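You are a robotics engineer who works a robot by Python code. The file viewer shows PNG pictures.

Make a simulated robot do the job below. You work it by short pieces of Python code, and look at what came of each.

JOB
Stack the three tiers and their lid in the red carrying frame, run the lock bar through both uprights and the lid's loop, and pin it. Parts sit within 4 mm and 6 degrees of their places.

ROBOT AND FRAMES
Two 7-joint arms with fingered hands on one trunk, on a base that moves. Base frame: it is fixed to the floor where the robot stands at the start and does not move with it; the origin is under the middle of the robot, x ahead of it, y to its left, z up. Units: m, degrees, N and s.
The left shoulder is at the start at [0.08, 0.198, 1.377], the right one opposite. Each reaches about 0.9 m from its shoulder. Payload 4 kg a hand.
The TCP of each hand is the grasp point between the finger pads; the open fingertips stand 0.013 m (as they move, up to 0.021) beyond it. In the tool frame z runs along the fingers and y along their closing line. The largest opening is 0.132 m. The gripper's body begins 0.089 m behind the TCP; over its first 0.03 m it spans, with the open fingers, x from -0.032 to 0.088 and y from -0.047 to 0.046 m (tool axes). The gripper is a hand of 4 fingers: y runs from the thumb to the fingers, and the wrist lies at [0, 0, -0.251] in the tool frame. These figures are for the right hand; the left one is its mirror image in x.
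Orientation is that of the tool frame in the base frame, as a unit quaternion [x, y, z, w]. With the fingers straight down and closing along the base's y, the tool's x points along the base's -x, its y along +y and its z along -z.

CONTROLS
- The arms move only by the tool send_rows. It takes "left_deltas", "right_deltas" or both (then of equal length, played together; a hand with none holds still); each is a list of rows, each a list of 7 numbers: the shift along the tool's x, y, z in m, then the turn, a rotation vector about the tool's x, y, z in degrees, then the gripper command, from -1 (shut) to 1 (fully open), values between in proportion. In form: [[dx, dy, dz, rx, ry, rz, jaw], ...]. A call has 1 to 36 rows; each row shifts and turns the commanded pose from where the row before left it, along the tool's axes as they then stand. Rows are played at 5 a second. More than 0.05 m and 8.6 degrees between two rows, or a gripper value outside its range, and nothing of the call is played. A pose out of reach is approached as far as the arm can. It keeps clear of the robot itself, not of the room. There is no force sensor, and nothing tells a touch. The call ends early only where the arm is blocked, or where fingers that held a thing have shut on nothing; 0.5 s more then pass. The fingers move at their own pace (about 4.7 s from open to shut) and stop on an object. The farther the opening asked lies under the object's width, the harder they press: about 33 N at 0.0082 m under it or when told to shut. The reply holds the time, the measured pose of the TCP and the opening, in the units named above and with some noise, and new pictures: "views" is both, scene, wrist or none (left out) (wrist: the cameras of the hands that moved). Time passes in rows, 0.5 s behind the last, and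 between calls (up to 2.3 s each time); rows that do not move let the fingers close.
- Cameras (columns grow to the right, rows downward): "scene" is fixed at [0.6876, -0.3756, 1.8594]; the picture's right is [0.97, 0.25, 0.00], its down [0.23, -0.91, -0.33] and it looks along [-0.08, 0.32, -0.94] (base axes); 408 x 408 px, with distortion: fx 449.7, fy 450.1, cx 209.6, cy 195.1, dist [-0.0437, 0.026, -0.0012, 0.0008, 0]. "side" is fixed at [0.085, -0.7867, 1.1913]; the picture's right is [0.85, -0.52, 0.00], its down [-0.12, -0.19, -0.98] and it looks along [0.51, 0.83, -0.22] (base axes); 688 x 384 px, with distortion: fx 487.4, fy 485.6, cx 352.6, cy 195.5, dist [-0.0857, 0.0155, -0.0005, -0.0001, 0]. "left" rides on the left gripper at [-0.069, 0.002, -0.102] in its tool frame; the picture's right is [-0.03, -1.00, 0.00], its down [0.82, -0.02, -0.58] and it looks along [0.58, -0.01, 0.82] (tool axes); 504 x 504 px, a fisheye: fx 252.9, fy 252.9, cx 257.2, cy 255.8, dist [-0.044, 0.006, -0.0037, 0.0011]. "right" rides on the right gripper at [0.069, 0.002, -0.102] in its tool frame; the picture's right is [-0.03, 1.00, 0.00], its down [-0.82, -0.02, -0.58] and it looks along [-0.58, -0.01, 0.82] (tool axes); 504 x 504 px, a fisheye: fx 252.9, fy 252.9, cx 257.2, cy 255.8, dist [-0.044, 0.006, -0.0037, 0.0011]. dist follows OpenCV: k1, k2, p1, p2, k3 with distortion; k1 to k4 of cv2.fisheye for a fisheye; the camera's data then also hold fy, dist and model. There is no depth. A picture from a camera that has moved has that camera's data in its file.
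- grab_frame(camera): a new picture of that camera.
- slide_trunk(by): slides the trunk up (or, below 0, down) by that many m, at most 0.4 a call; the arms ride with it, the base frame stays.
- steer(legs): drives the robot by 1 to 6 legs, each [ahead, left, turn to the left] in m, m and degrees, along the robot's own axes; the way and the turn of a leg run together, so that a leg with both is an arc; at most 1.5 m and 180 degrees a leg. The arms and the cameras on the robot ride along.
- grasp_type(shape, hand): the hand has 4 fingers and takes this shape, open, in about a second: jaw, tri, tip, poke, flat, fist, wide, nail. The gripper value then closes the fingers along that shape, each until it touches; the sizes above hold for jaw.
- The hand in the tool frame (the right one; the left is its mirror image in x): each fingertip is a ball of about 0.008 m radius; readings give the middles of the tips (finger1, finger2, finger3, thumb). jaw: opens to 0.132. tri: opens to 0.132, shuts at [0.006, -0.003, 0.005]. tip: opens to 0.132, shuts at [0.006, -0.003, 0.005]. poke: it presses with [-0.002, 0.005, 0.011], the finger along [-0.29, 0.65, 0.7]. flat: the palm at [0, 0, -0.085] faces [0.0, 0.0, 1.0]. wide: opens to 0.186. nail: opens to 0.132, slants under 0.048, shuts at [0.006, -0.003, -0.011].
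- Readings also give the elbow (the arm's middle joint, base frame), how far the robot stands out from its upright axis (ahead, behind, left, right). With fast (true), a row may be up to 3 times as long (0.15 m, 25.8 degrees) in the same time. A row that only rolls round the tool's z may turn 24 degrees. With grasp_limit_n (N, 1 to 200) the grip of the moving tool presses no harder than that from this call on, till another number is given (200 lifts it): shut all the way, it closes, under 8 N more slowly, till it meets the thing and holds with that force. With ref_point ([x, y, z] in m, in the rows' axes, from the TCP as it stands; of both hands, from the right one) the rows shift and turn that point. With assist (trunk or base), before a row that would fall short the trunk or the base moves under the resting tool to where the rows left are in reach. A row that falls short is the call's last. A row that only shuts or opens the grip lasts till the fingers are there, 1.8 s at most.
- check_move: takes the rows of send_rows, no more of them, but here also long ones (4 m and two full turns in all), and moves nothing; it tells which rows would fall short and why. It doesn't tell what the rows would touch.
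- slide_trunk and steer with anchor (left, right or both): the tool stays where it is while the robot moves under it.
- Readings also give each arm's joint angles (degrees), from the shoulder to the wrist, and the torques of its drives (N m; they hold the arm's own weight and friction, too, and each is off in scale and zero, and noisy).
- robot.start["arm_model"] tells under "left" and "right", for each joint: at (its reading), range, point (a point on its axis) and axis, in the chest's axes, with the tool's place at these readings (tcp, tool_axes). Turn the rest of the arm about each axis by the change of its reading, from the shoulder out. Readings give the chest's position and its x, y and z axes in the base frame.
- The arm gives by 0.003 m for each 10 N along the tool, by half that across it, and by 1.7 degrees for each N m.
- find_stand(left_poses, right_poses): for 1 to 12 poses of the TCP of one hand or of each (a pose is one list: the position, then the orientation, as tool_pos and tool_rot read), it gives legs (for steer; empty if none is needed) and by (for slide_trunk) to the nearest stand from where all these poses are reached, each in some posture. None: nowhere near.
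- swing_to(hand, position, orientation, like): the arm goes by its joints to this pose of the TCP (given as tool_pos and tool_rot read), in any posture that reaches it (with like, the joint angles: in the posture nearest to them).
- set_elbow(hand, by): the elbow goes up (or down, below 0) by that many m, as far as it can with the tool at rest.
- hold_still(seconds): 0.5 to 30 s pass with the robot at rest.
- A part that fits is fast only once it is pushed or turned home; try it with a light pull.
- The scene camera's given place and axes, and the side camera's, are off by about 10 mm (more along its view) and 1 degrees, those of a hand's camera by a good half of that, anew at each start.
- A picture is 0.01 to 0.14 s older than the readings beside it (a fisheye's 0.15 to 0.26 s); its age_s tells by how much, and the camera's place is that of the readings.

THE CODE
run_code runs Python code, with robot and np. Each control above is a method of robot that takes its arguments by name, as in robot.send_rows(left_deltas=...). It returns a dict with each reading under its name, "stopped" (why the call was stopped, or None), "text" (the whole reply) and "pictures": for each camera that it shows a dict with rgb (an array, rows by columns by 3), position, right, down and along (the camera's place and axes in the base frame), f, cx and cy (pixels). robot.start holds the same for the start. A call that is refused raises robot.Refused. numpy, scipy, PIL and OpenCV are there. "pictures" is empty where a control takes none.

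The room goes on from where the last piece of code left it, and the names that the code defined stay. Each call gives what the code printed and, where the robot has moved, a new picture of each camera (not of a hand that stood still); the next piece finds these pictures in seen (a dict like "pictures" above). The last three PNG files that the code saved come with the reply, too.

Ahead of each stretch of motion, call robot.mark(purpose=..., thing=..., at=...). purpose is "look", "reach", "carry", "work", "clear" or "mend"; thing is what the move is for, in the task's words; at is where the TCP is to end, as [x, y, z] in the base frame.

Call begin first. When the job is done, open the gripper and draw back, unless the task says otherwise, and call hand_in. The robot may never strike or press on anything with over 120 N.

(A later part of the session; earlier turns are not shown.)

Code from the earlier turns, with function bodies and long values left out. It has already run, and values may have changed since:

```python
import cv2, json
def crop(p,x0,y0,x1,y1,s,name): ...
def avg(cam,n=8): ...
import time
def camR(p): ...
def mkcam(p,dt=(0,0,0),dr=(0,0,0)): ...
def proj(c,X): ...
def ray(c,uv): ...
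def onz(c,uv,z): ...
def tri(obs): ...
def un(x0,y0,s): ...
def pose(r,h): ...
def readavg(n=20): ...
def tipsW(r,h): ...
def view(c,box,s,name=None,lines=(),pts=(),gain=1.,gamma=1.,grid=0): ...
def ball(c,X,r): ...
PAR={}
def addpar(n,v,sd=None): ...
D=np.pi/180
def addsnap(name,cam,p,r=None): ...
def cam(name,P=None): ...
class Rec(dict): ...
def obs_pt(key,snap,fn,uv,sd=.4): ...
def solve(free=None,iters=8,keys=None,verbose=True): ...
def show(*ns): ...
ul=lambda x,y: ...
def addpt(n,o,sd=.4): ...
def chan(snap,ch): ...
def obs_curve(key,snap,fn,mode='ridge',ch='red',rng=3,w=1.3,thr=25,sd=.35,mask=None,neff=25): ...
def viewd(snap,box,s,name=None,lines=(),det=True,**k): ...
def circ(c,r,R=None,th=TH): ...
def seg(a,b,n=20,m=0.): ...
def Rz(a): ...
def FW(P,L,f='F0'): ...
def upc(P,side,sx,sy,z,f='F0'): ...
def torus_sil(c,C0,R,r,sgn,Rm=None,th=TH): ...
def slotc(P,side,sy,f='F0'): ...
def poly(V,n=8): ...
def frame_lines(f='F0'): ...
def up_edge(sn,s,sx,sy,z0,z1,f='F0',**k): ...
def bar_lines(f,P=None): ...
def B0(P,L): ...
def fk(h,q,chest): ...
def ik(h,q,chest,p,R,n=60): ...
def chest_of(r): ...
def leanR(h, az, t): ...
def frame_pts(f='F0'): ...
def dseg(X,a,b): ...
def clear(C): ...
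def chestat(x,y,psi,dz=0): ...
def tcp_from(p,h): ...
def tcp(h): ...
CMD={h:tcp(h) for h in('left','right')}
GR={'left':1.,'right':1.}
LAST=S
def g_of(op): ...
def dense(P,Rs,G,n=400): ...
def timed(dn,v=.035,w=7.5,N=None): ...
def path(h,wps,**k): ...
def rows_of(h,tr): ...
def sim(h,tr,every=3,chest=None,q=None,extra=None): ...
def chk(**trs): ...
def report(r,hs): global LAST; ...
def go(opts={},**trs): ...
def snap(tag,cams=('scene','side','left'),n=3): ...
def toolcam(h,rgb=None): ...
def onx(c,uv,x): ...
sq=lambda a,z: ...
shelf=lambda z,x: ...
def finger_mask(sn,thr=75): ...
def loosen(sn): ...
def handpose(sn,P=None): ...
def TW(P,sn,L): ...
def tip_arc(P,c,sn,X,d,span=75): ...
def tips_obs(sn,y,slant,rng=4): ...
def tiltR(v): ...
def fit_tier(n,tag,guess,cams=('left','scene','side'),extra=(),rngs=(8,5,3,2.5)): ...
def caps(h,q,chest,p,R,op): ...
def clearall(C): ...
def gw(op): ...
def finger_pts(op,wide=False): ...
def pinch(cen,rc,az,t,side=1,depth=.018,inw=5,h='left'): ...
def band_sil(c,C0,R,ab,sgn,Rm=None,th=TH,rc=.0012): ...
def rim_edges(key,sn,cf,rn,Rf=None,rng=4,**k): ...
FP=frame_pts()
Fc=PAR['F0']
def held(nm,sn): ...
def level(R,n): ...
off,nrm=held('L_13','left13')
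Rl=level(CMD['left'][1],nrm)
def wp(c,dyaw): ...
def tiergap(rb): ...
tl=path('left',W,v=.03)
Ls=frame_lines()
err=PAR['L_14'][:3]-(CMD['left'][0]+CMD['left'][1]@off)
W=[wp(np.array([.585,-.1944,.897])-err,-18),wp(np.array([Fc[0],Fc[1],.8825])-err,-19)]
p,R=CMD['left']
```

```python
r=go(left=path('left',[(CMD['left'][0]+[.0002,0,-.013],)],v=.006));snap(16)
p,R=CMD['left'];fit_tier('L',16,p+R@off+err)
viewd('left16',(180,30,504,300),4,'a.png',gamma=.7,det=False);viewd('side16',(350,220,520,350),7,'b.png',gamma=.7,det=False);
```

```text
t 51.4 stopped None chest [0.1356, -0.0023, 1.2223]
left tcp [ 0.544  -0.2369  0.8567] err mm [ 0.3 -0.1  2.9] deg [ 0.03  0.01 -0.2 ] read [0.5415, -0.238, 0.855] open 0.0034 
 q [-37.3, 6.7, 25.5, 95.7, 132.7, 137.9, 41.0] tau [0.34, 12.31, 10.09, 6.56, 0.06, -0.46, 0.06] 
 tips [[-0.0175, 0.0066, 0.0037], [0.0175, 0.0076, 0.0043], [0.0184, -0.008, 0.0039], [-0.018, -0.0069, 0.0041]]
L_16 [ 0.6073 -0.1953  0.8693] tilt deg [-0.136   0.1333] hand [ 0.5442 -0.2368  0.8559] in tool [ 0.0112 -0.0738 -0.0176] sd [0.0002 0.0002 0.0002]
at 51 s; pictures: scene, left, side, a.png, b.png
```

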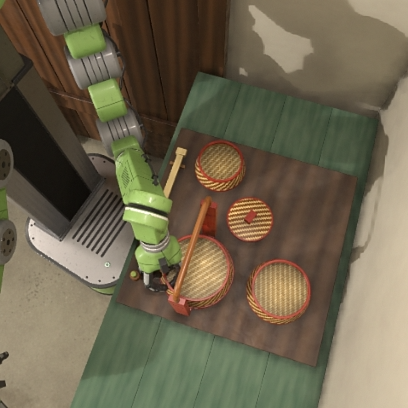

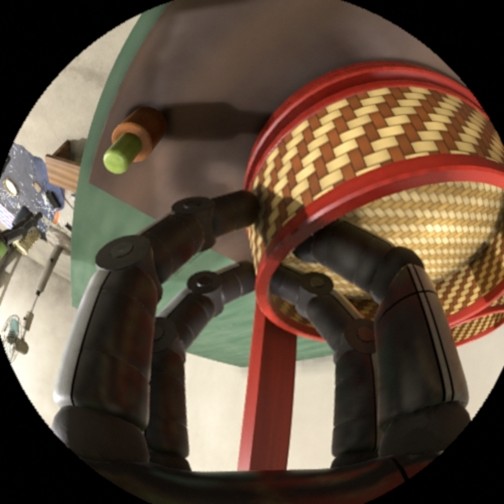

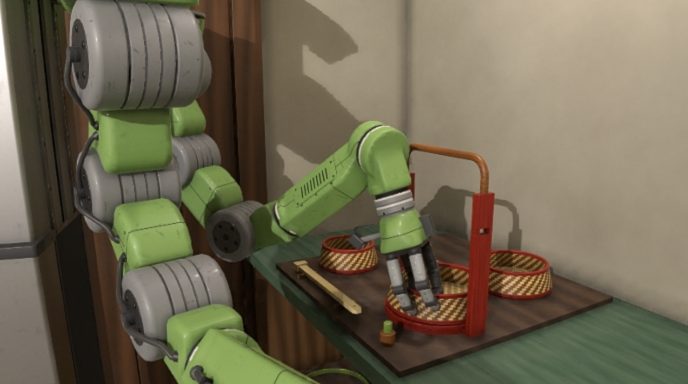

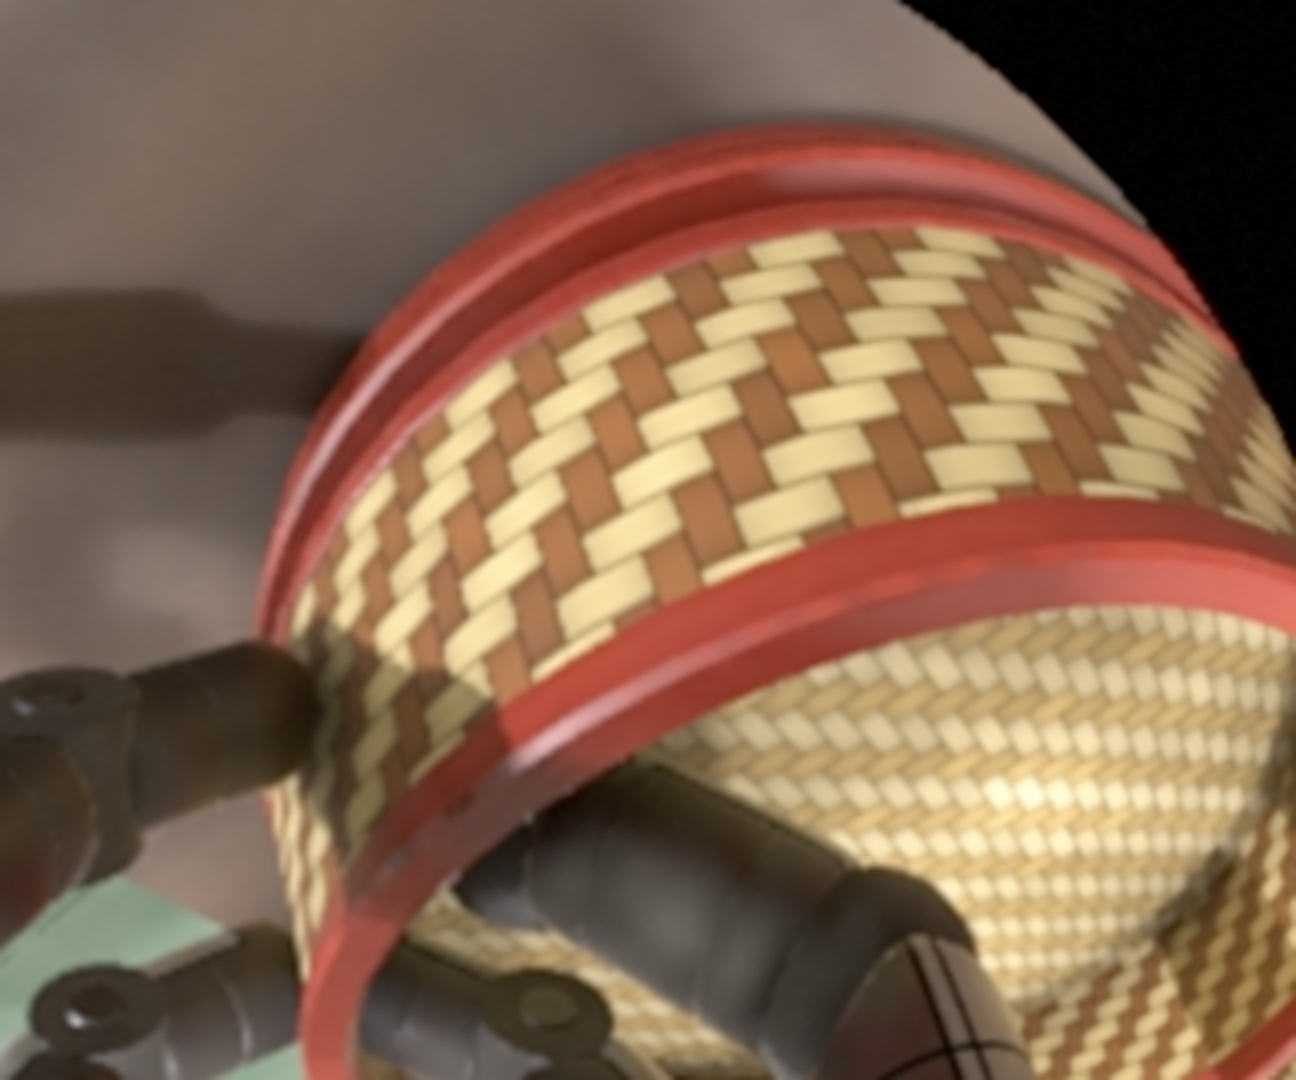

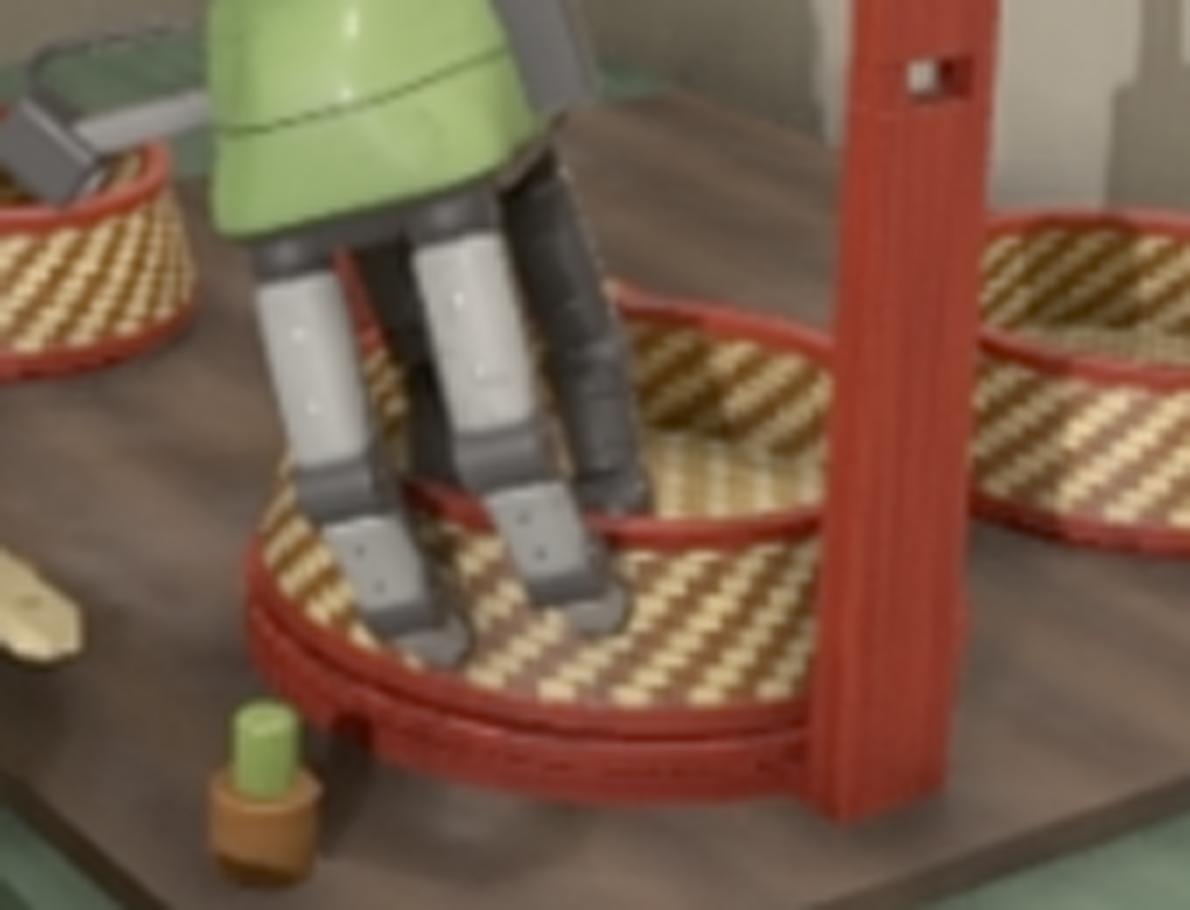

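```python
r=go(left=path('left',[(CMD['left'][0]+[-.0008,0,-.003],)],v=.006));snap(17)
p,R=CMD['left'];fit_tier('L',17,p+R@off+err+[0,0,.001])
viewd('left17',(180,30,504,300),4,'a.png',gamma=.7,det=False);viewd('side17',(350,220,520,350),7,'b.png',gamma=.7,det=False);
```

```text
t 52.5 stopped None chest [0.1357, -0.0021, 1.2223]
left tcp [ 0.5424 -0.239   0.8528] err mm [-0.5 -2.1  2. ] deg [-0.06 -0.17 -0.22] read [0.5415, -0.2386, 0.8542] open 0.0034 
 q [-37.5, 6.7, 25.1, 95.9, 133.1, 137.1, 41.8] tau [-1.23, 10.6, 9.0, 5.96, 0.43, -0.11, 0.06] 
 tips [[-0.0175, 0.0066, 0.0037], [0.0175, 0.0076, 0.0043], [0.0184, -0.008, 0.0039], [-0.018, -0.0069, 0.0041]]
L_17 [ 0.6062 -0.1956  0.8674] tilt deg [-0.1486 -0.2458] hand [ 0.5433 -0.2373  0.8537] in tool [ 0.0111 -0.0738 -0.0178] sd [0.0002 0.0002 0.0002]
at 53 s; pictures: scene, side, a.png, b.png
```

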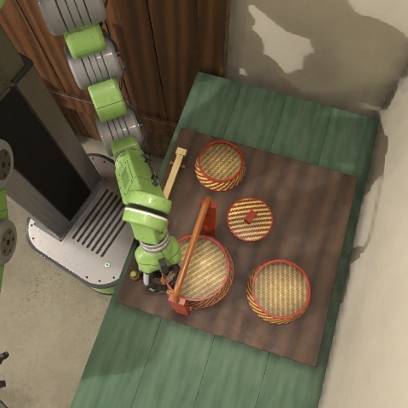

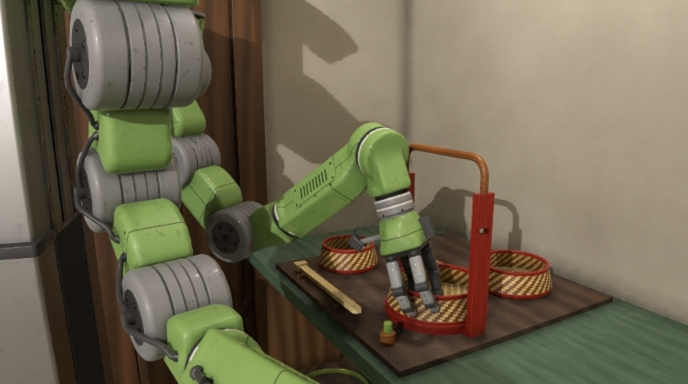

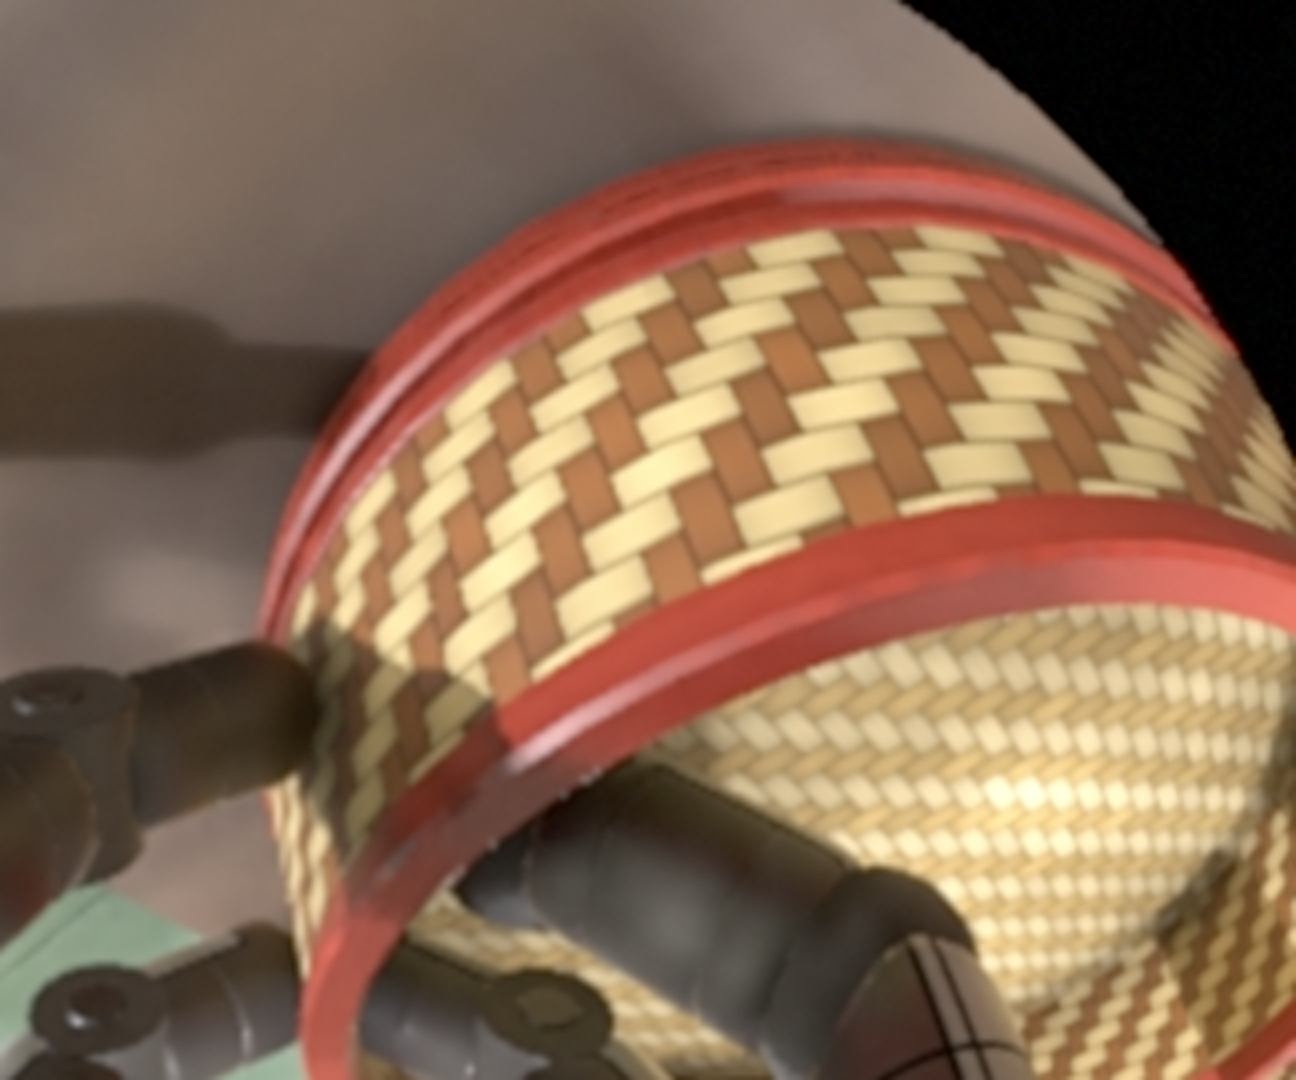

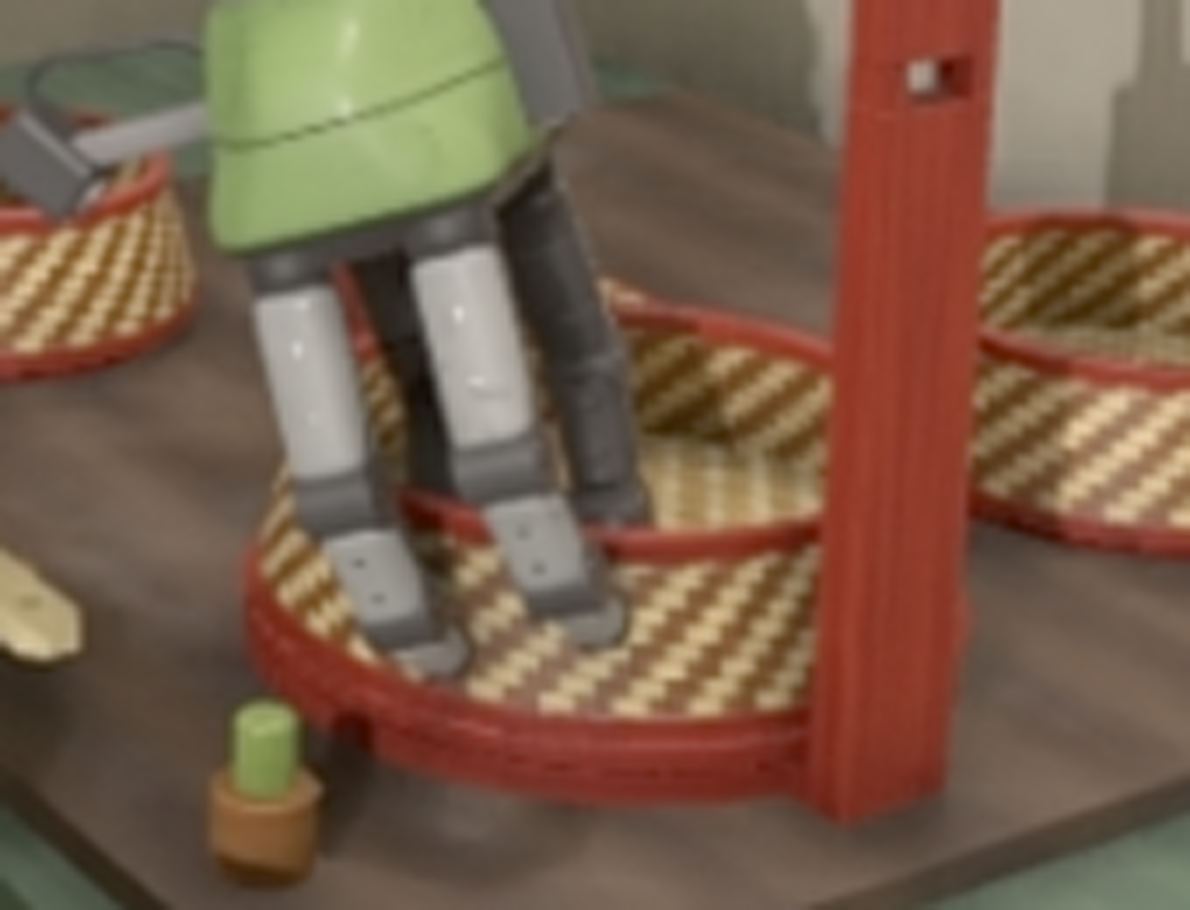

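```python
def best_q(h,ch,p,R,op=.024,seeds=None):
    b=None
    for s in seeds:
        q,e=ik(h,s,ch,p,R,40)
        if e>1e-3: continue
        o=clearall(caps(h,q,ch,p,R,op));m=min(o.values()) if o else 50
        if b is None or m>b[0]: b=(m,np.round(q).astype(int),o)
    return b
ch=chest_of(LAST);Mc=PAR['M1'];res=[];t0=time.time()
for dz in(.15,.05,-.05,-.15):
    c2=(ch[0]+[0,0,dz],ch[1])
    for side,azs in((1,(40,55,70,85,100,115)),(-1,(105,120,135,150,165))):
        for az in azs:
            for t in(12,22,32,40):
                p,R=pinch(Mc,.0625,az,t,side,inw=4)
                if np.linalg.norm(p-.251*R[:,2]-fk('left',LAST['left_joint angles'],c2)[2][1])>.645: continue
                b=best_q('left',c2,p,R,seeds=[[-10,30,20,50,140,120,az-110]])
                if b: res.append((b[0],dz,side,az,t,b[1],b[2]))
res.sort(key=lambda x:-x[0]);[print(*x) for x in res[:20]];print(time.time()-t0)
```

```text
code11:21: RuntimeWarning: divide by zero encountered in scalar divide
  q=np.clip(q+dq*min(1,8/np.abs(dq).max()),lo,hi)
50 -0.05 1 55 32 [ -4  56  12  30 159 138 -59] {}
50 -0.05 1 70 32 [ -5  41  21  45 162 137 -39] {}
50 -0.15 1 55 32 [ -4  59  24  25 146 157 -68] {}
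50 -0.15 1 70 32 [ -5  45  31  41 149 156 -48] {}
50 -0.15 1 70 40 [ -2  44  27  45 162 152 -44] {}
50 -0.15 1 85 32 [ -7  37  33  55 154 148 -24] {}
50 -0.15 -1 120 32 [ -7  41  26  58 156 118  17] {}
47 0.05 1 55 22 [ -8  58   1  28 162 117 -49] {'fa': 47}
46 -0.05 -1 135 40 [ -8  26  16  78 161  97  40] {'fa': 46}
46 -0.15 -1 135 40 [ -8  27  31  73 154 112  35] {'fa': 46}
45 -0.05 1 40 22 [ -8  73  -1  20 150 132 -71] {'fa': 45}
43 -0.05 1 55 22 [ -8  52  18  33 148 141 -59] {'fa': 43}
43 -0.05 -1 105 22 [ -8  55  10  39 161 105   7] {'fa': 43}
41 -0.15 1 55 22 [ -8  57  31  23 136 157 -69] {'fa': 41}
40 0.05 1 70 22 [ -9  44  11  40 162 119 -32] {'fa': 40}
40 -0.15 -1 105 22 [ -8  60  16  38 154 120   2] {'fa': 40}
37 -0.05 -1 120 22 [ -9  45  17  48 154 109  21] {'fa': 37}
37 -0.15 -1 120 22 [ -9  51  23  46 146 124  14] {'fa': 37}
36 -0.05 1 70 22 [ -9  43  23  43 149 140 -40] {'fa': 36}
36 -0.05 -1 135 32 [ -9  29  23  66 155 104  38] {'fa': 36}
1.2888858318328857
at 53 s; pictures: none, as the robot has not moved
```

```python
import warnings;warnings.filterwarnings('ignore')
for dz in(0,-.03):
    c2=(ch[0]+[0,0,dz],ch[1])
    for az in(50,58,66):
        for t in(22,25,28):
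            p,R=pinch(Mc,.0625,az,t,1,inw=5);print(dz,az,t,best_q('left',c2,p,R,seeds=[[-10,30,20,50,140,120,az-110]]))
pM,RM=pinch(Mc,.0625,58,24)
def hR(az,t=24): return pinch(Mc,.0625,az,t)[1]
p,R=CMD['left'];g=gw(.032)
GR0=GR['left'];GR['left']=g
W=[(p+[.002,.002,.042],R,g),([.515,-.16,.905],hR(132)),([.515,-.05,.905],hR(135)),([.60,.012,.905],hR(120)),([.705,-.025,.903],hR(88)),(pM+[.002,.012,.047],RM)]
tl=path('left',W,v=.035);GR['left']=GR0
sim('left',tl+[(pM,RM,g)],1);chk(left=tl+[(pM,RM,g)])
```

```text
0 50 22 (43, array([ -8,  62,   4,  25, 155, 127, -58]), {'fa': 43})
0 50 25 (50, array([ -7,  66,   0,  22, 159, 124, -58]), {})
0 50 28 None
0 58 22 (42, array([ -8,  53,  12,  33, 155, 130, -50]), {'fa': 42})
0 58 25 (50, array([ -7,  53,  10,  32, 158, 129, -50]), {})
0 58 28 (50, array([ -6,  55,   9,  31, 161, 128, -51]), {})
0 66 22 (40, array([ -9,  46,  15,  39, 155, 131, -41]), {'fa': 40})
0 66 25 (49, array([ -8,  46,  15,  39, 159, 130, -41]), {'fa': 49})
0 66 28 (50, array([ -6,  47,  13,  40, 162, 130, -41]), {})
-0.03 50 22 (42, array([ -8,  60,  10,  27, 151, 135, -61]), {'fa': 42})
-0.03 50 25 (50, array([ -7,  62,   7,  25, 154, 133, -61]), {})
-0.03 50 28 (50, array([ -6,  66,   3,  23, 158, 131, -61]), {})
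-0.03 58 22 (42, array([ -8,  52,  16,  33, 151, 137, -53]), {'fa': 42})
-0.03 58 25 (50, array([ -7,  52,  14,  33, 154, 136, -53]), {})
-0.03 58 28 (50, array([ -6,  53,  13,  32, 157, 135, -53]), {})
-0.03 66 22 (39, array([ -9,  46,  19,  39, 151, 137, -44]), {'fa': 39})
-0.03 66 25 (48, array([ -8,  46,  18,  39, 155, 136, -43]), {'fa': 48})
-0.03 66 28 (50, array([ -6,  46,  18,  40, 158, 136, -43]), {})
0 [ 0.544 -0.237  0.862] [-37   7  26  95 132 139  40] 0.0 wr 0.036 ymax 0.236 elb z 0.94 
1 [ 0.545 -0.236  0.884] [-37   7  30  94 127 146  35] 0.0 wr 0.04 ymax 0.236 elb z 0.94 
2 [ 0.534 -0.214  0.901] [-37   1  35  99 122 151  33] 0.0 neck 0.059 ymax 0.236 elb z 0.94 
3 [ 0.52  -0.184  0.904] [-36  -6  38 106 120 153  32] 0.0 f2 0.051 ymax 0.25 elb z 0.93 
4 [ 0.515 -0.151  0.905] [-33 -12  40 112 119 154  30] 0.0 f2 0.035 ymax 0.264 elb z 0.93 
5 [ 0.515 -0.117  0.905] [-29 -18  42 115 119 155  27] 0.0 f1 0.034 ymax 0.273 elb z 0.92 
6 [ 0.515 -0.083  0.905] [-24 -23  44 119 120 157  23] 0.0 f0 0.043 ymax 0.279 elb z 0.92 
7 [ 0.515 -0.05   0.905] [-18 -28  46 122 122 157  18] 0.0 f0 0.059 ymax 0.281 elb z 0.93 
8 [ 0.531 -0.021  0.905] [ -8 -31  50 118 126 159   6] 0.0 f0 0.071 ymax 0.272 elb z 0.93 
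9 [ 0.558 -0.002  0.905] [  0 -30  56 110 129 161  -5] 0.0 f0 0.067 ymax 0.26 elb z 0.94 
10 [0.59  0.011 0.905] [  5 -27  60 100 131 162 -14] 0.0 f0 0.067 ymax 0.252 elb z 0.95 
11 [0.618 0.011 0.905] [  7 -22  63  89 133 162 -22] 0.0 f0 0.067 ymax 0.247 elb z 0.96 
12 [0.644 0.005 0.905] [  7 -15  64  78 135 161 -30] 0.0 f0 0.064 ymax 0.243 elb z 0.98 
13 [ 0.67  -0.004  0.904] [  7  -8  64  68 136 160 -36] 0.0 f0 0.061 ymax 0.24 elb z 0.99 
14 [ 0.692 -0.016  0.904] [  6   1  61  59 138 159 -42] 0.0 f1 0.061 ymax 0.236 elb z 1.01 
15 [ 0.709 -0.029  0.903] [  5   8  58  51 139 157 -47] 0.0 f1 0.062 ymax 0.236 elb z 1.02 
16 [ 0.725 -0.049  0.901] [  3  17  53  44 141 155 -51] 0.0 f1 0.063 ymax 0.236 elb z 1.04 
17 [ 0.738 -0.077  0.899] [  0  27  46  38 144 151 -53] 0.0 f1 0.066 ymax 0.236 elb z 1.06 
18 [ 0.748 -0.108  0.896] [ -3  37  36  32 147 145 -55] 0.0 f2 0.073 ymax 0.236 elb z 1.08 
19 [ 0.753 -0.13   0.894] [ -5  45  29  28 150 141 -55] 0.0 fa 0.065 ymax 0.236 elb z 1.09 
20 [ 0.754 -0.141  0.892] [ -6  49  25  26 152 138 -55] 0.0 fa 0.058 ymax 0.236 elb z 1.1 
21 [ 0.752 -0.153  0.845] [ -8  52  15  27 158 128 -49] 0.0 fa 0.048 ymax 0.236 elb z 1.09 
every row is in reach
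left fingertips at the last pose, as now bent (base frame): [[0.753, -0.139, 0.836], [0.736, -0.167, 0.851], [0.749, -0.175, 0.85], [0.764, -0.146, 0.835]]
at 53 s; pictures: scene, side
```

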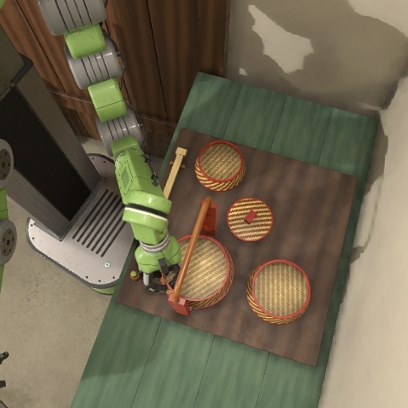

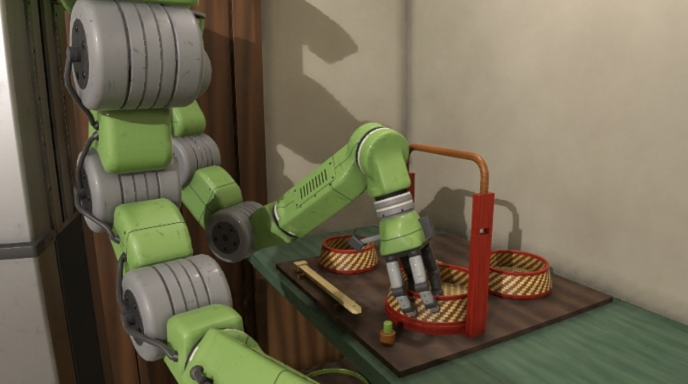

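```python
p,R=CMD['left']
robot.mark(purpose='clear',thing='large tier',at=p.tolist())
r=go(left=[(p,R,g)])
if r['left_opening']>.026:
    W=[(p+[.002,.002,.042],R,g),([.513,-.16,.907],hR(132)),([.515,-.05,.907],hR(135)),([.60,.008,.905],hR(120)),([.705,-.028,.903],hR(88)),(pM+[.002,.008,.047],RM)]
    robot.mark(purpose='reach',thing='middle tier',at=pM.tolist())
    r=go(left=path('left',W,v=.03))
snap(18)
fit_tier('M',18,Mc)
addpar('Lp',PAR['L_17'])
def fit_far(nm,n,tag,rngs=(3,2,1.5)):
    for rg in rngs:
        for k in('scene','side'): obs_curve(f'rim{n}_{k}{tag}',f'{k}{tag}',lambda P,c:circ(P[nm][:3],P['r'+n][0],tiltR(P[nm][3:])),rng=rg,thr=20)
        solve(free=[nm],verbose=False)
    print(nm,PAR[nm][:3],PAR[nm][3:]/D)
fit_far('Lp','L',18)
viewd('left18',(0,0,504,480),3,'a.png',gamma=.7);
```

```text
t 54.8 stopped None chest [0.1348, -0.0021, 1.2218]
left tcp [ 0.5425 -0.2377  0.8572] err mm [-0.4 -0.9  6.5] deg [ 0.36 -0.61 -0.2 ] read [0.5404, -0.2397, 0.8563] open 0.0323 
 q [-37.8, 6.9, 25.5, 95.5, 132.0, 137.9, 41.1] tau [-0.43, 7.66, 5.72, 2.86, 0.14, -0.1, 0.12] 
 tips [[-0.0182, 0.0235, 0.0053], [0.0182, 0.0241, 0.0046], [0.0181, -0.0239, 0.0052], [-0.0176, -0.0257, 0.0064]]
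t 60.3 stopped None chest [0.1382, -0.0011, 1.2221]
left tcp [ 0.7557 -0.1473  0.8927] err mm [ 1.5 -1.9  0.2] deg [-0.19 -0.04 -0.04] read [0.7536, -0.1474, 0.893] open 0.0312 
 q [-7.0, 48.4, 27.1, 24.8, 152.5, 137.2, -53.9] tau [0.19, 19.44, 12.03, 6.36, 0.38, 0.32, 0.06] 
 tips [[-0.0182, 0.0235, 0.0053], [0.0182, 0.0241, 0.0046], [0.0181, -0.0239, 0.0052], [-0.0175, -0.0237, 0.0062]]
M_18 [ 0.8031 -0.192   0.8589] tilt deg [-0.0511 -0.0178] hand [ 0.7566 -0.1473  0.8927] in tool [ 0.0006 -0.0658  0.0313] sd [0.0002 0.0002 0.0002]
Lp [ 0.6061 -0.1957  0.8674] [0.2338 0.3298]
at 60 s; pictures: scene, left, side, a.png
```

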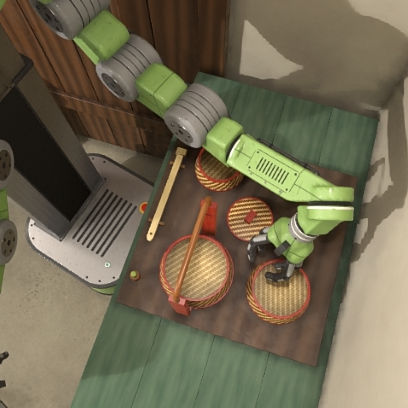

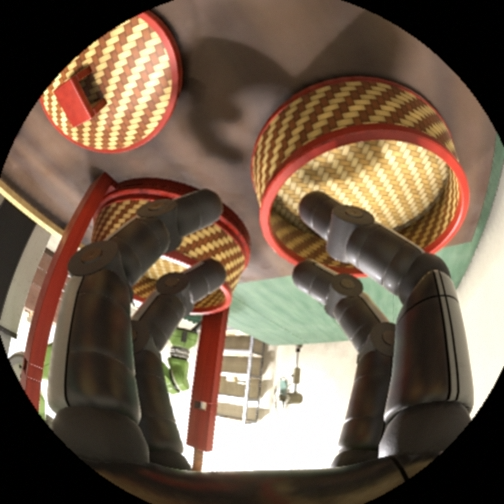

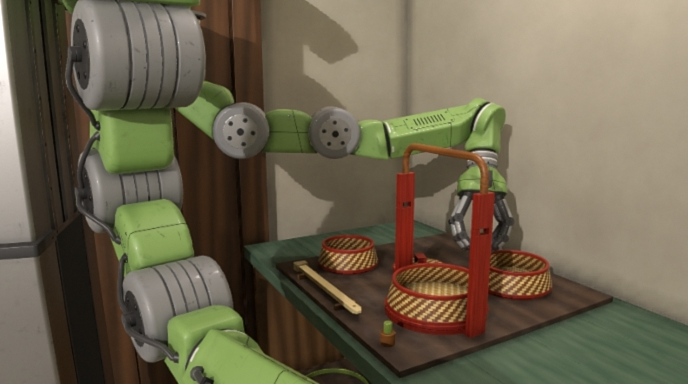

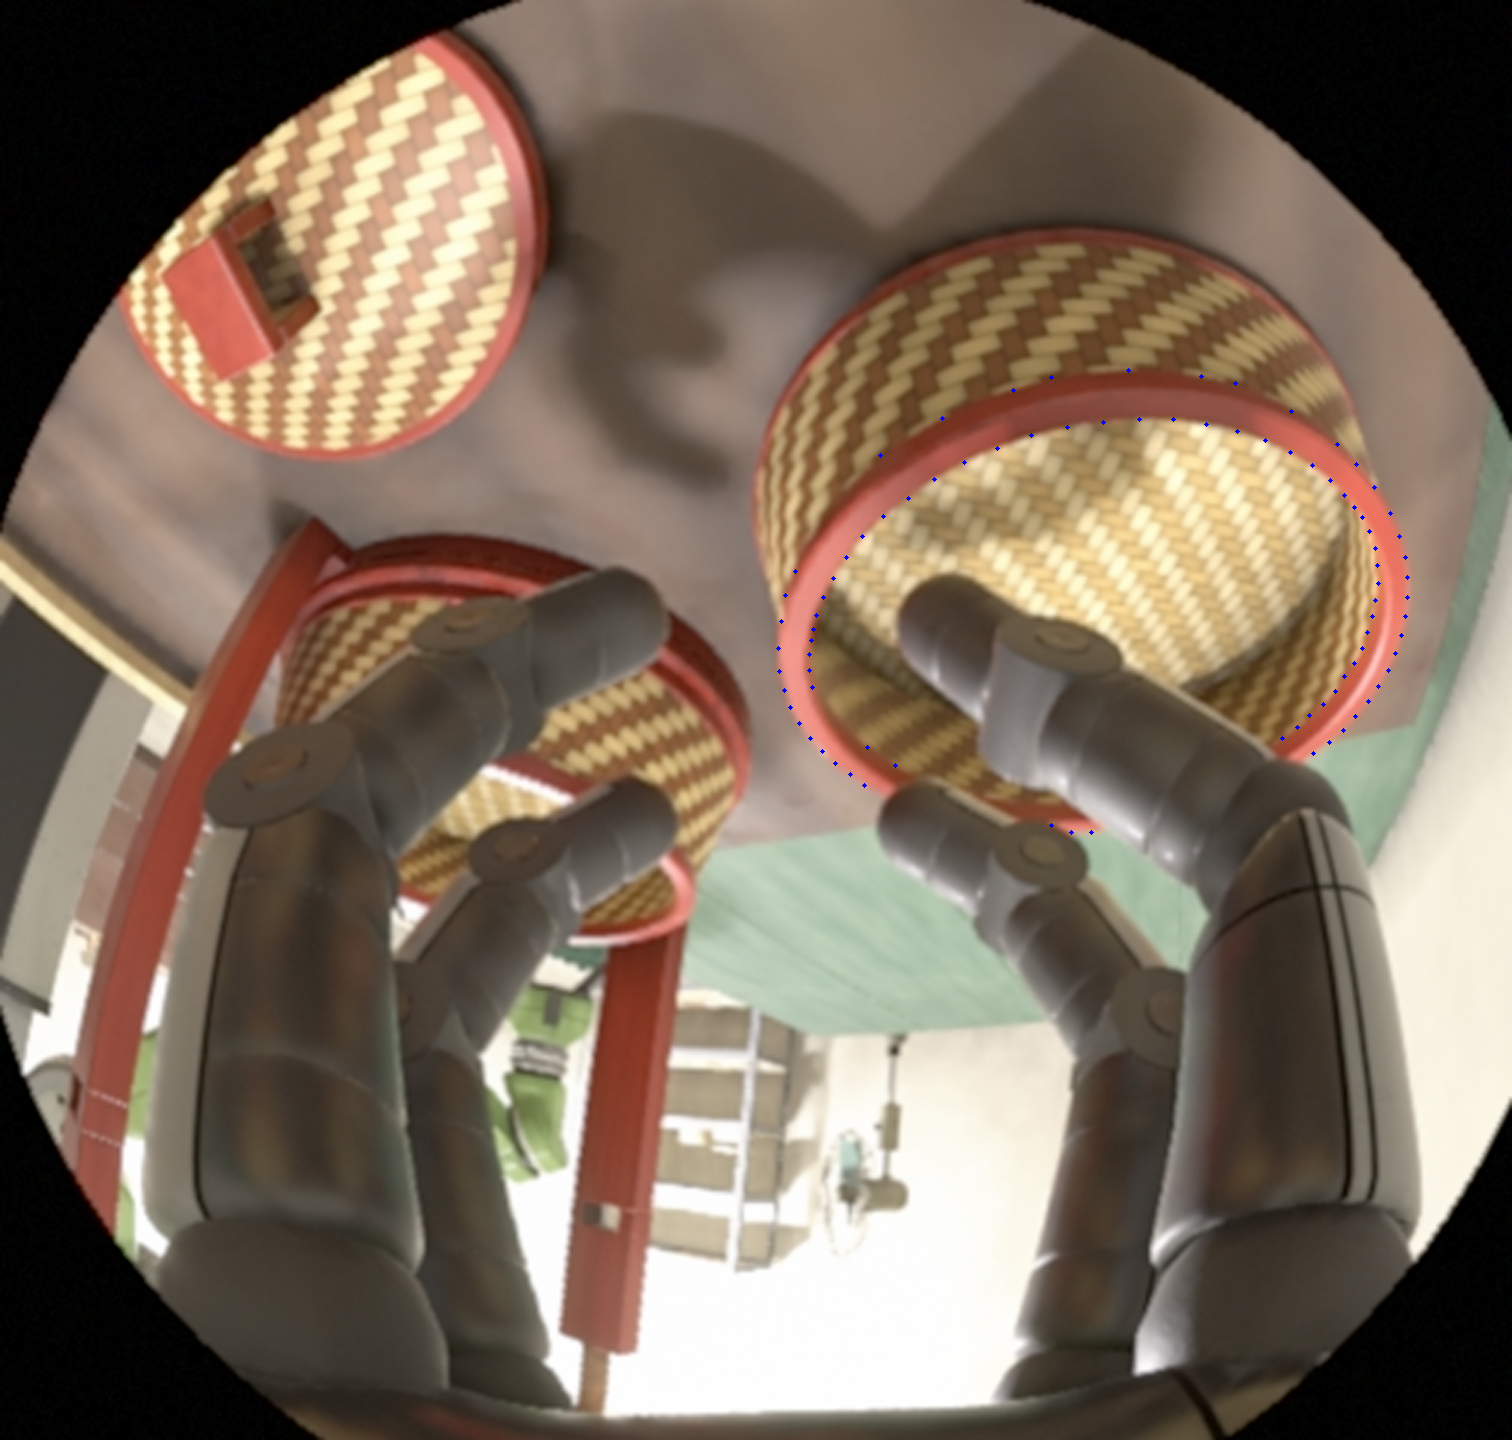

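```python
v=PAR['L_7'][:3]
view(cam('left7'),(60,200,460,350),4,'a.png',[circ(v-[0,0,d],.0712+.21*d) for d in(.026,.031,.036,.041)],gamma=.7)
v=PAR['M_18'][:3]
view(cam('left18'),(240,100,490,290),5,'b.png',[circ(v-[0,0,d],.0612+.21*d) for d in(.031,.041)],gamma=.7);
```

```text
at 60 s; pictures: a.png, b.png
```

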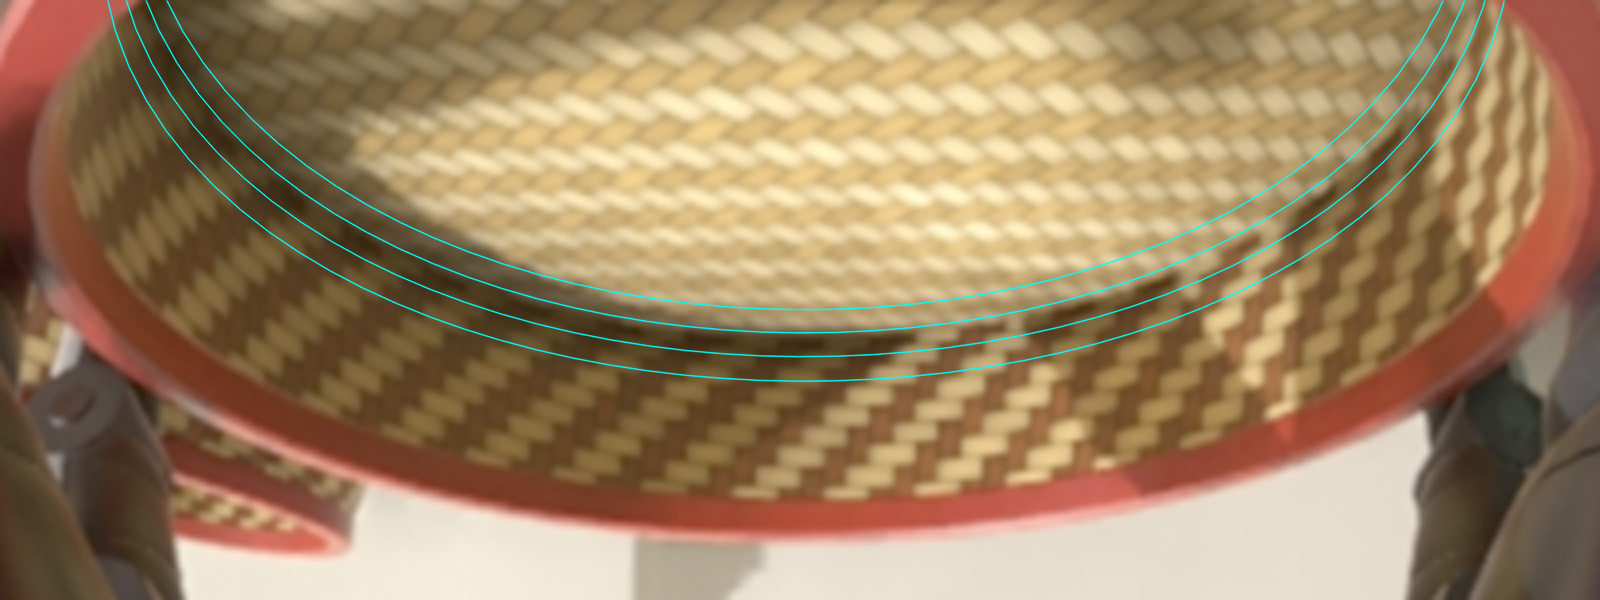

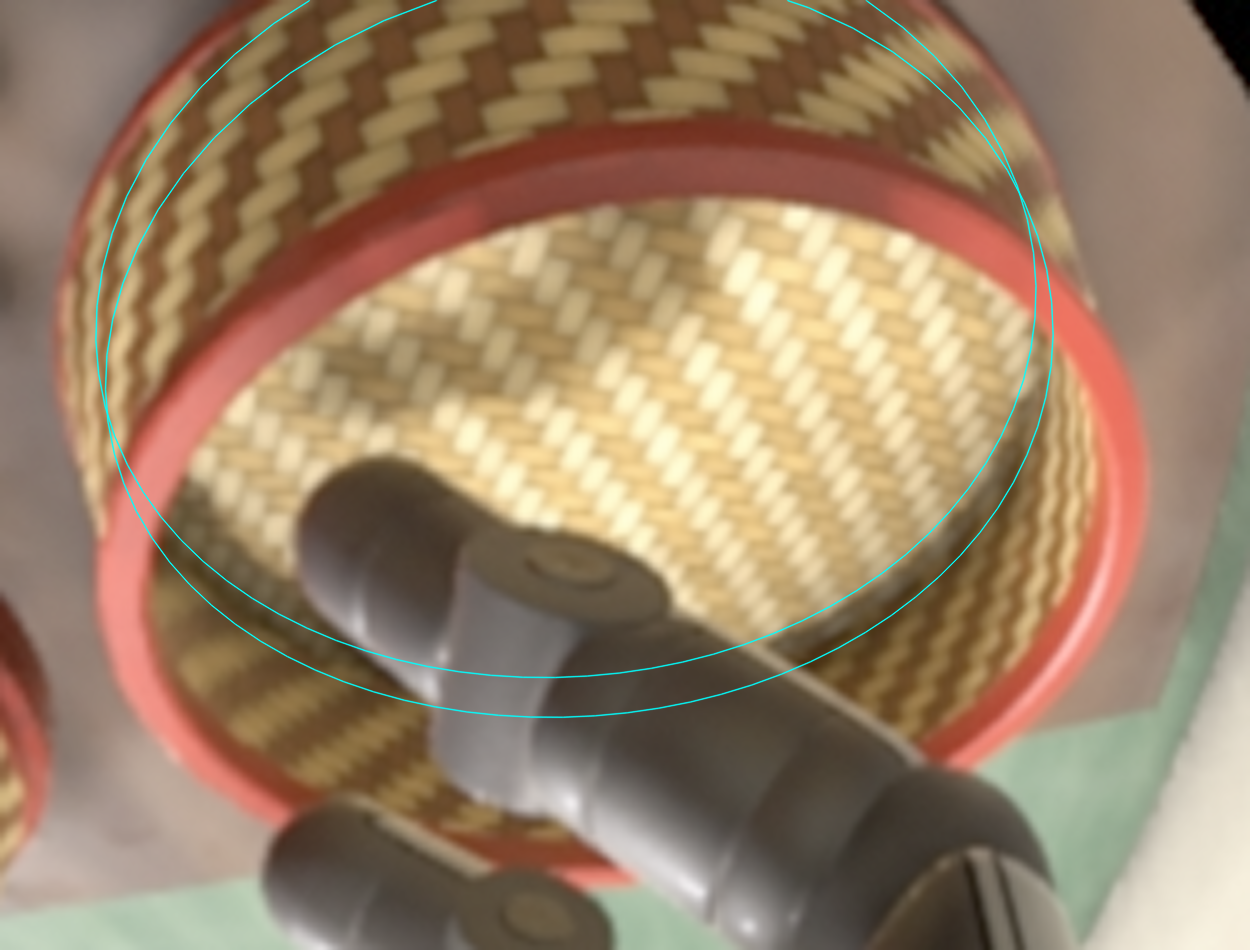

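```python
e=handpose('left18')[0]-CMD['left'][0];print(e)
pM,RM=pinch(PAR['M_18'][:3],.0632,58,24,depth=.013);pM=pM-e
robot.mark(purpose='reach',thing='middle tier',at=pM.tolist())
tl=path('left',[(pM+[.001,.001,.022],RM,gw(.028)),(pM,RM,gw(.02))],v=.016);tl+=[(pM,RM,-1.),(pM,RM,-1.)]
r=go(left=tl);snap(19);fit_tier('M',19,Mc)
viewd('left19',(0,0,504,480),2,'a.png',gamma=.7);
off,nrm=held('M_19','left19');Rl=level(CMD['left'][1],nrm)
Lp=PAR['Lp']
W=[wp([.803,-.18,.885],0),wp([.79,-.09,.918],12),wp([.735,.005,.928],38),wp([.635,.045,.93],66),wp([.54,.0,.93],80),wp([.495,-.09,.931],82),wp([.51,-.168,.932],78),wp([.55,-.1927,.932],74)]
tl=path('left',W,v=.028);print(len(tl));sim('left',tl,2,extra=tiergap(.0755));chk(left=tl)
```

```text
[ 0.0024 -0.0019  0.0002]
t 63.7 stopped None chest [0.1384, -0.0012, 1.2221]
left tcp [ 0.751  -0.1531  0.8511] err mm [ 1.  -1.4  0.8] deg [-0.23  0.   -0.01] read [0.7505, -0.1536, 0.8503] open 0.0022 
 q [-7.7, 48.3, 21.0, 26.7, 157.1, 129.8, -50.0] tau [0.37, 20.35, 12.61, 6.52, 0.5, 0.39, -0.02] 
 tips [[-0.018, 0.0068, 0.0048], [0.0182, 0.0058, 0.0034], [0.0185, -0.0078, 0.004], [-0.0177, -0.0068, 0.0041]]
M_19 [ 0.8027 -0.1908  0.8617] tilt deg [-0.8161 -0.8011] hand [ 0.752  -0.153   0.8505] in tool [ 0.0114 -0.0618 -0.0129] sd [0.0002 0.0002 0.0002]
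26
0 [ 0.751 -0.149  0.859] [ -7  49  21  26 156 131 -51] 0.0 fa 0.051 ymax 0.237 elb z 1.09 gap 119
2 [ 0.749 -0.12   0.89 ] [ -5  41  34  27 149 142 -55] 0.0 fa 0.072 ymax 0.237 elb z 1.09 gap 108
4 [ 0.735 -0.071  0.907] [  0  27  51  31 142 153 -58] 0.0 f2 0.073 ymax 0.237 elb z 1.07 gap 89
6 [ 0.709 -0.025  0.914] [  5   8  66  41 137 160 -54] 0.0 f1 0.073 ymax 0.237 elb z 1.05 gap 78
8 [0.671 0.004 0.918] [  8 -10  76  55 137 161 -42] 0.0 f1 0.076 ymax 0.242 elb z 1.02 gap 70
10 [0.625 0.011 0.92 ] [  7 -25  76  77 135 161 -26] 0.0 f1 0.075 ymax 0.248 elb z 0.99 gap 60
12 [0.575 0.014 0.92 ] [  4 -35  70  99 132 160  -9] 0.0 f0 0.078 ymax 0.258 elb z 0.97 gap 63
14 [ 0.527 -0.011  0.92 ] [ -7 -39  61 115 128 158   8] 0.0 f0 0.078 ymax 0.278 elb z 0.95 gap 45
16 [ 0.489 -0.049  0.92 ] [-23 -37  55 122 120 156  26] 0.0 f0 0.085 ymax 0.302 elb z 0.94 gap 29
18 [ 0.461 -0.095  0.921] [-38 -33  54 120 113 157  37] 0.0 f1 0.099 ymax 0.312 elb z 0.94 gap 22
20 [ 0.451 -0.147  0.921] [-46 -25  53 113 109 157  43] 0.0 f2 0.106 ymax 0.301 elb z 0.94 gap 23
22 [ 0.459 -0.2    0.922] [-49 -14  49 104 111 154  45] 0.0 f2 0.115 ymax 0.274 elb z 0.94 gap 30
24 [ 0.491 -0.229  0.922] [-45  -5  45  99 118 150  43] 0.0 f0 0.083 ymax 0.251 elb z 0.95 gap 28
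25 [ 0.5   -0.231  0.922] [-43  -4  44  98 119 149  42] 0.0 f0 0.075 ymax 0.247 elb z 0.95 gap 26
every row is in reach
left fingertips at the last pose, as now bent (base frame): [[0.483, -0.227, 0.913], [0.507, -0.25, 0.927], [0.517, -0.24, 0.926], [0.493, -0.218, 0.911]]
at 64 s; pictures: scene, left, side, a.png
```

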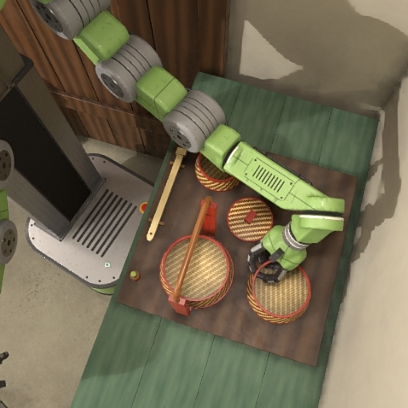

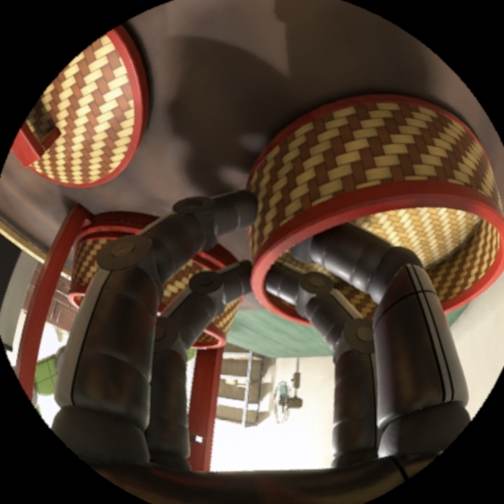

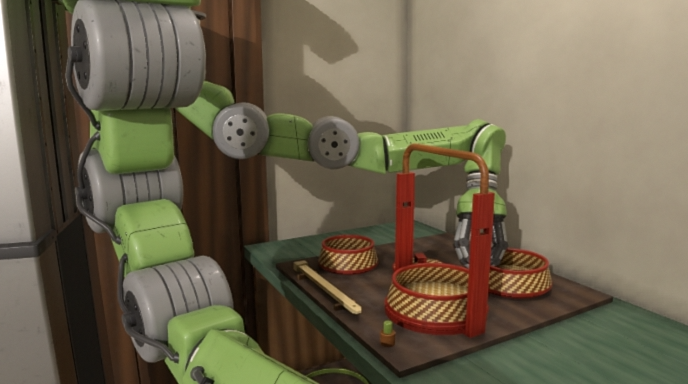

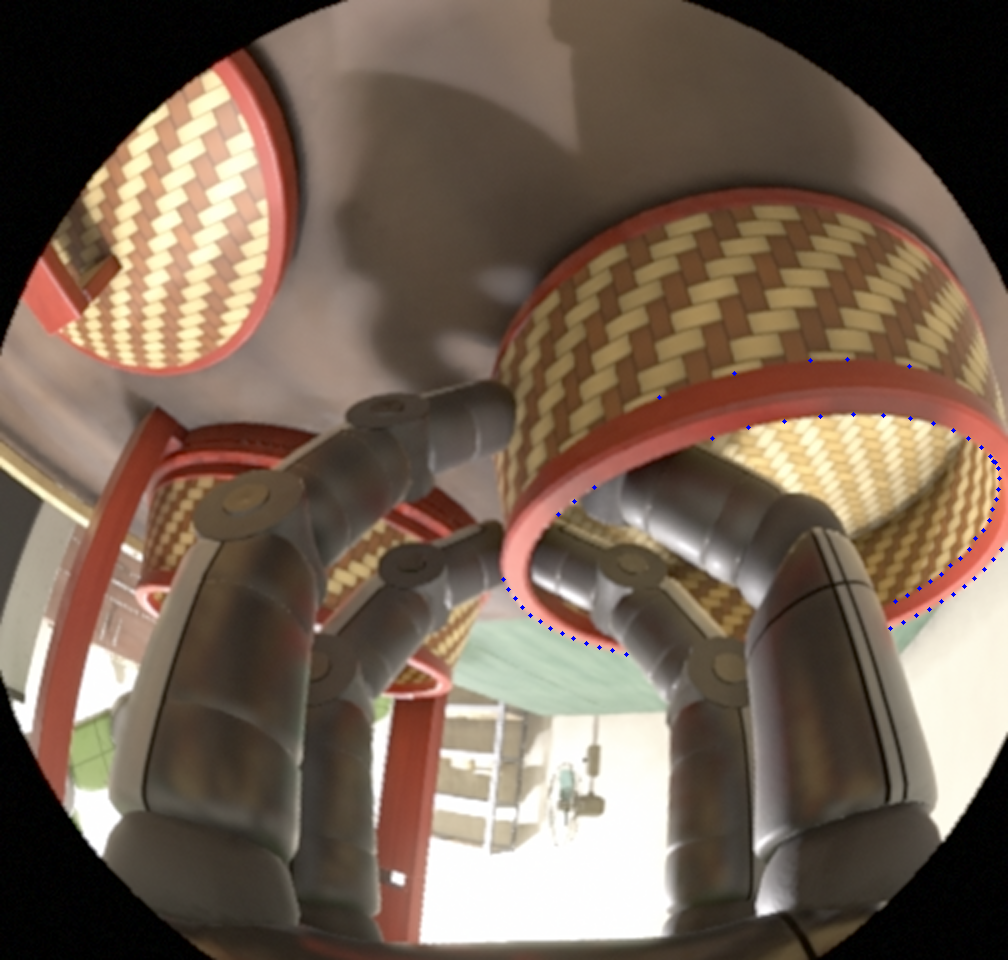

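```python
err=np.array([-.0005,0,.002])
W=W[:4]+[wp([.535,.0,.93],80),wp([.49,-.09,.931],82),wp([.508,-.168,.932],78),wp([.552,-.1927,.932],74),wp(np.r_[Lp[:2],.926]-err,72)]
robot.mark(purpose='carry',thing='middle tier',at=(W[-1][0]-[0,0,.012]).tolist())
r=go(left=path('left',W,v=.026));snap(20)
p,R=CMD['left'];fit_tier('M',20,p+R@off+err);print(Lp)
Ls=[circ(Lp[:3],.0733)]
viewd('left20',(0,0,504,480),3,'a.png',Ls,gamma=.7);viewd('side20',(330,170,560,350),6,'b.png',Ls,gamma=.7);
```

```text
t 69.9 stopped None chest [0.1372, -0.0023, 1.2227]
left tcp [ 0.5557 -0.2319  0.9165] err mm [0.8 0.4 2.5] deg [-0.11 -0.05  0.14] read [0.5538, -0.2322, 0.916] open 0.0023 
 q [-35.9, -3.6, 50.5, 85.3, 132.5, 137.8, 43.6] tau [-0.12, 10.69, 10.85, 6.55, 0.05, -0.48, 0.06] 
 tips [[-0.018, 0.0068, 0.0048], [0.0182, 0.0058, 0.0034], [0.0185, -0.0078, 0.004], [-0.0187, -0.007, 0.0043]]
M_20 [ 0.6071 -0.1944  0.9274] tilt deg [ 0.2587 -0.3887] hand [ 0.5561 -0.2313  0.9171] in tool [ 0.0112 -0.0614 -0.0136] sd [0.0002 0.0002 0.0002]
[ 0.6061 -0.1957  0.8674  0.0041  0.0058]
at 70 s; pictures: scene, left, side, a.png, b.png
```

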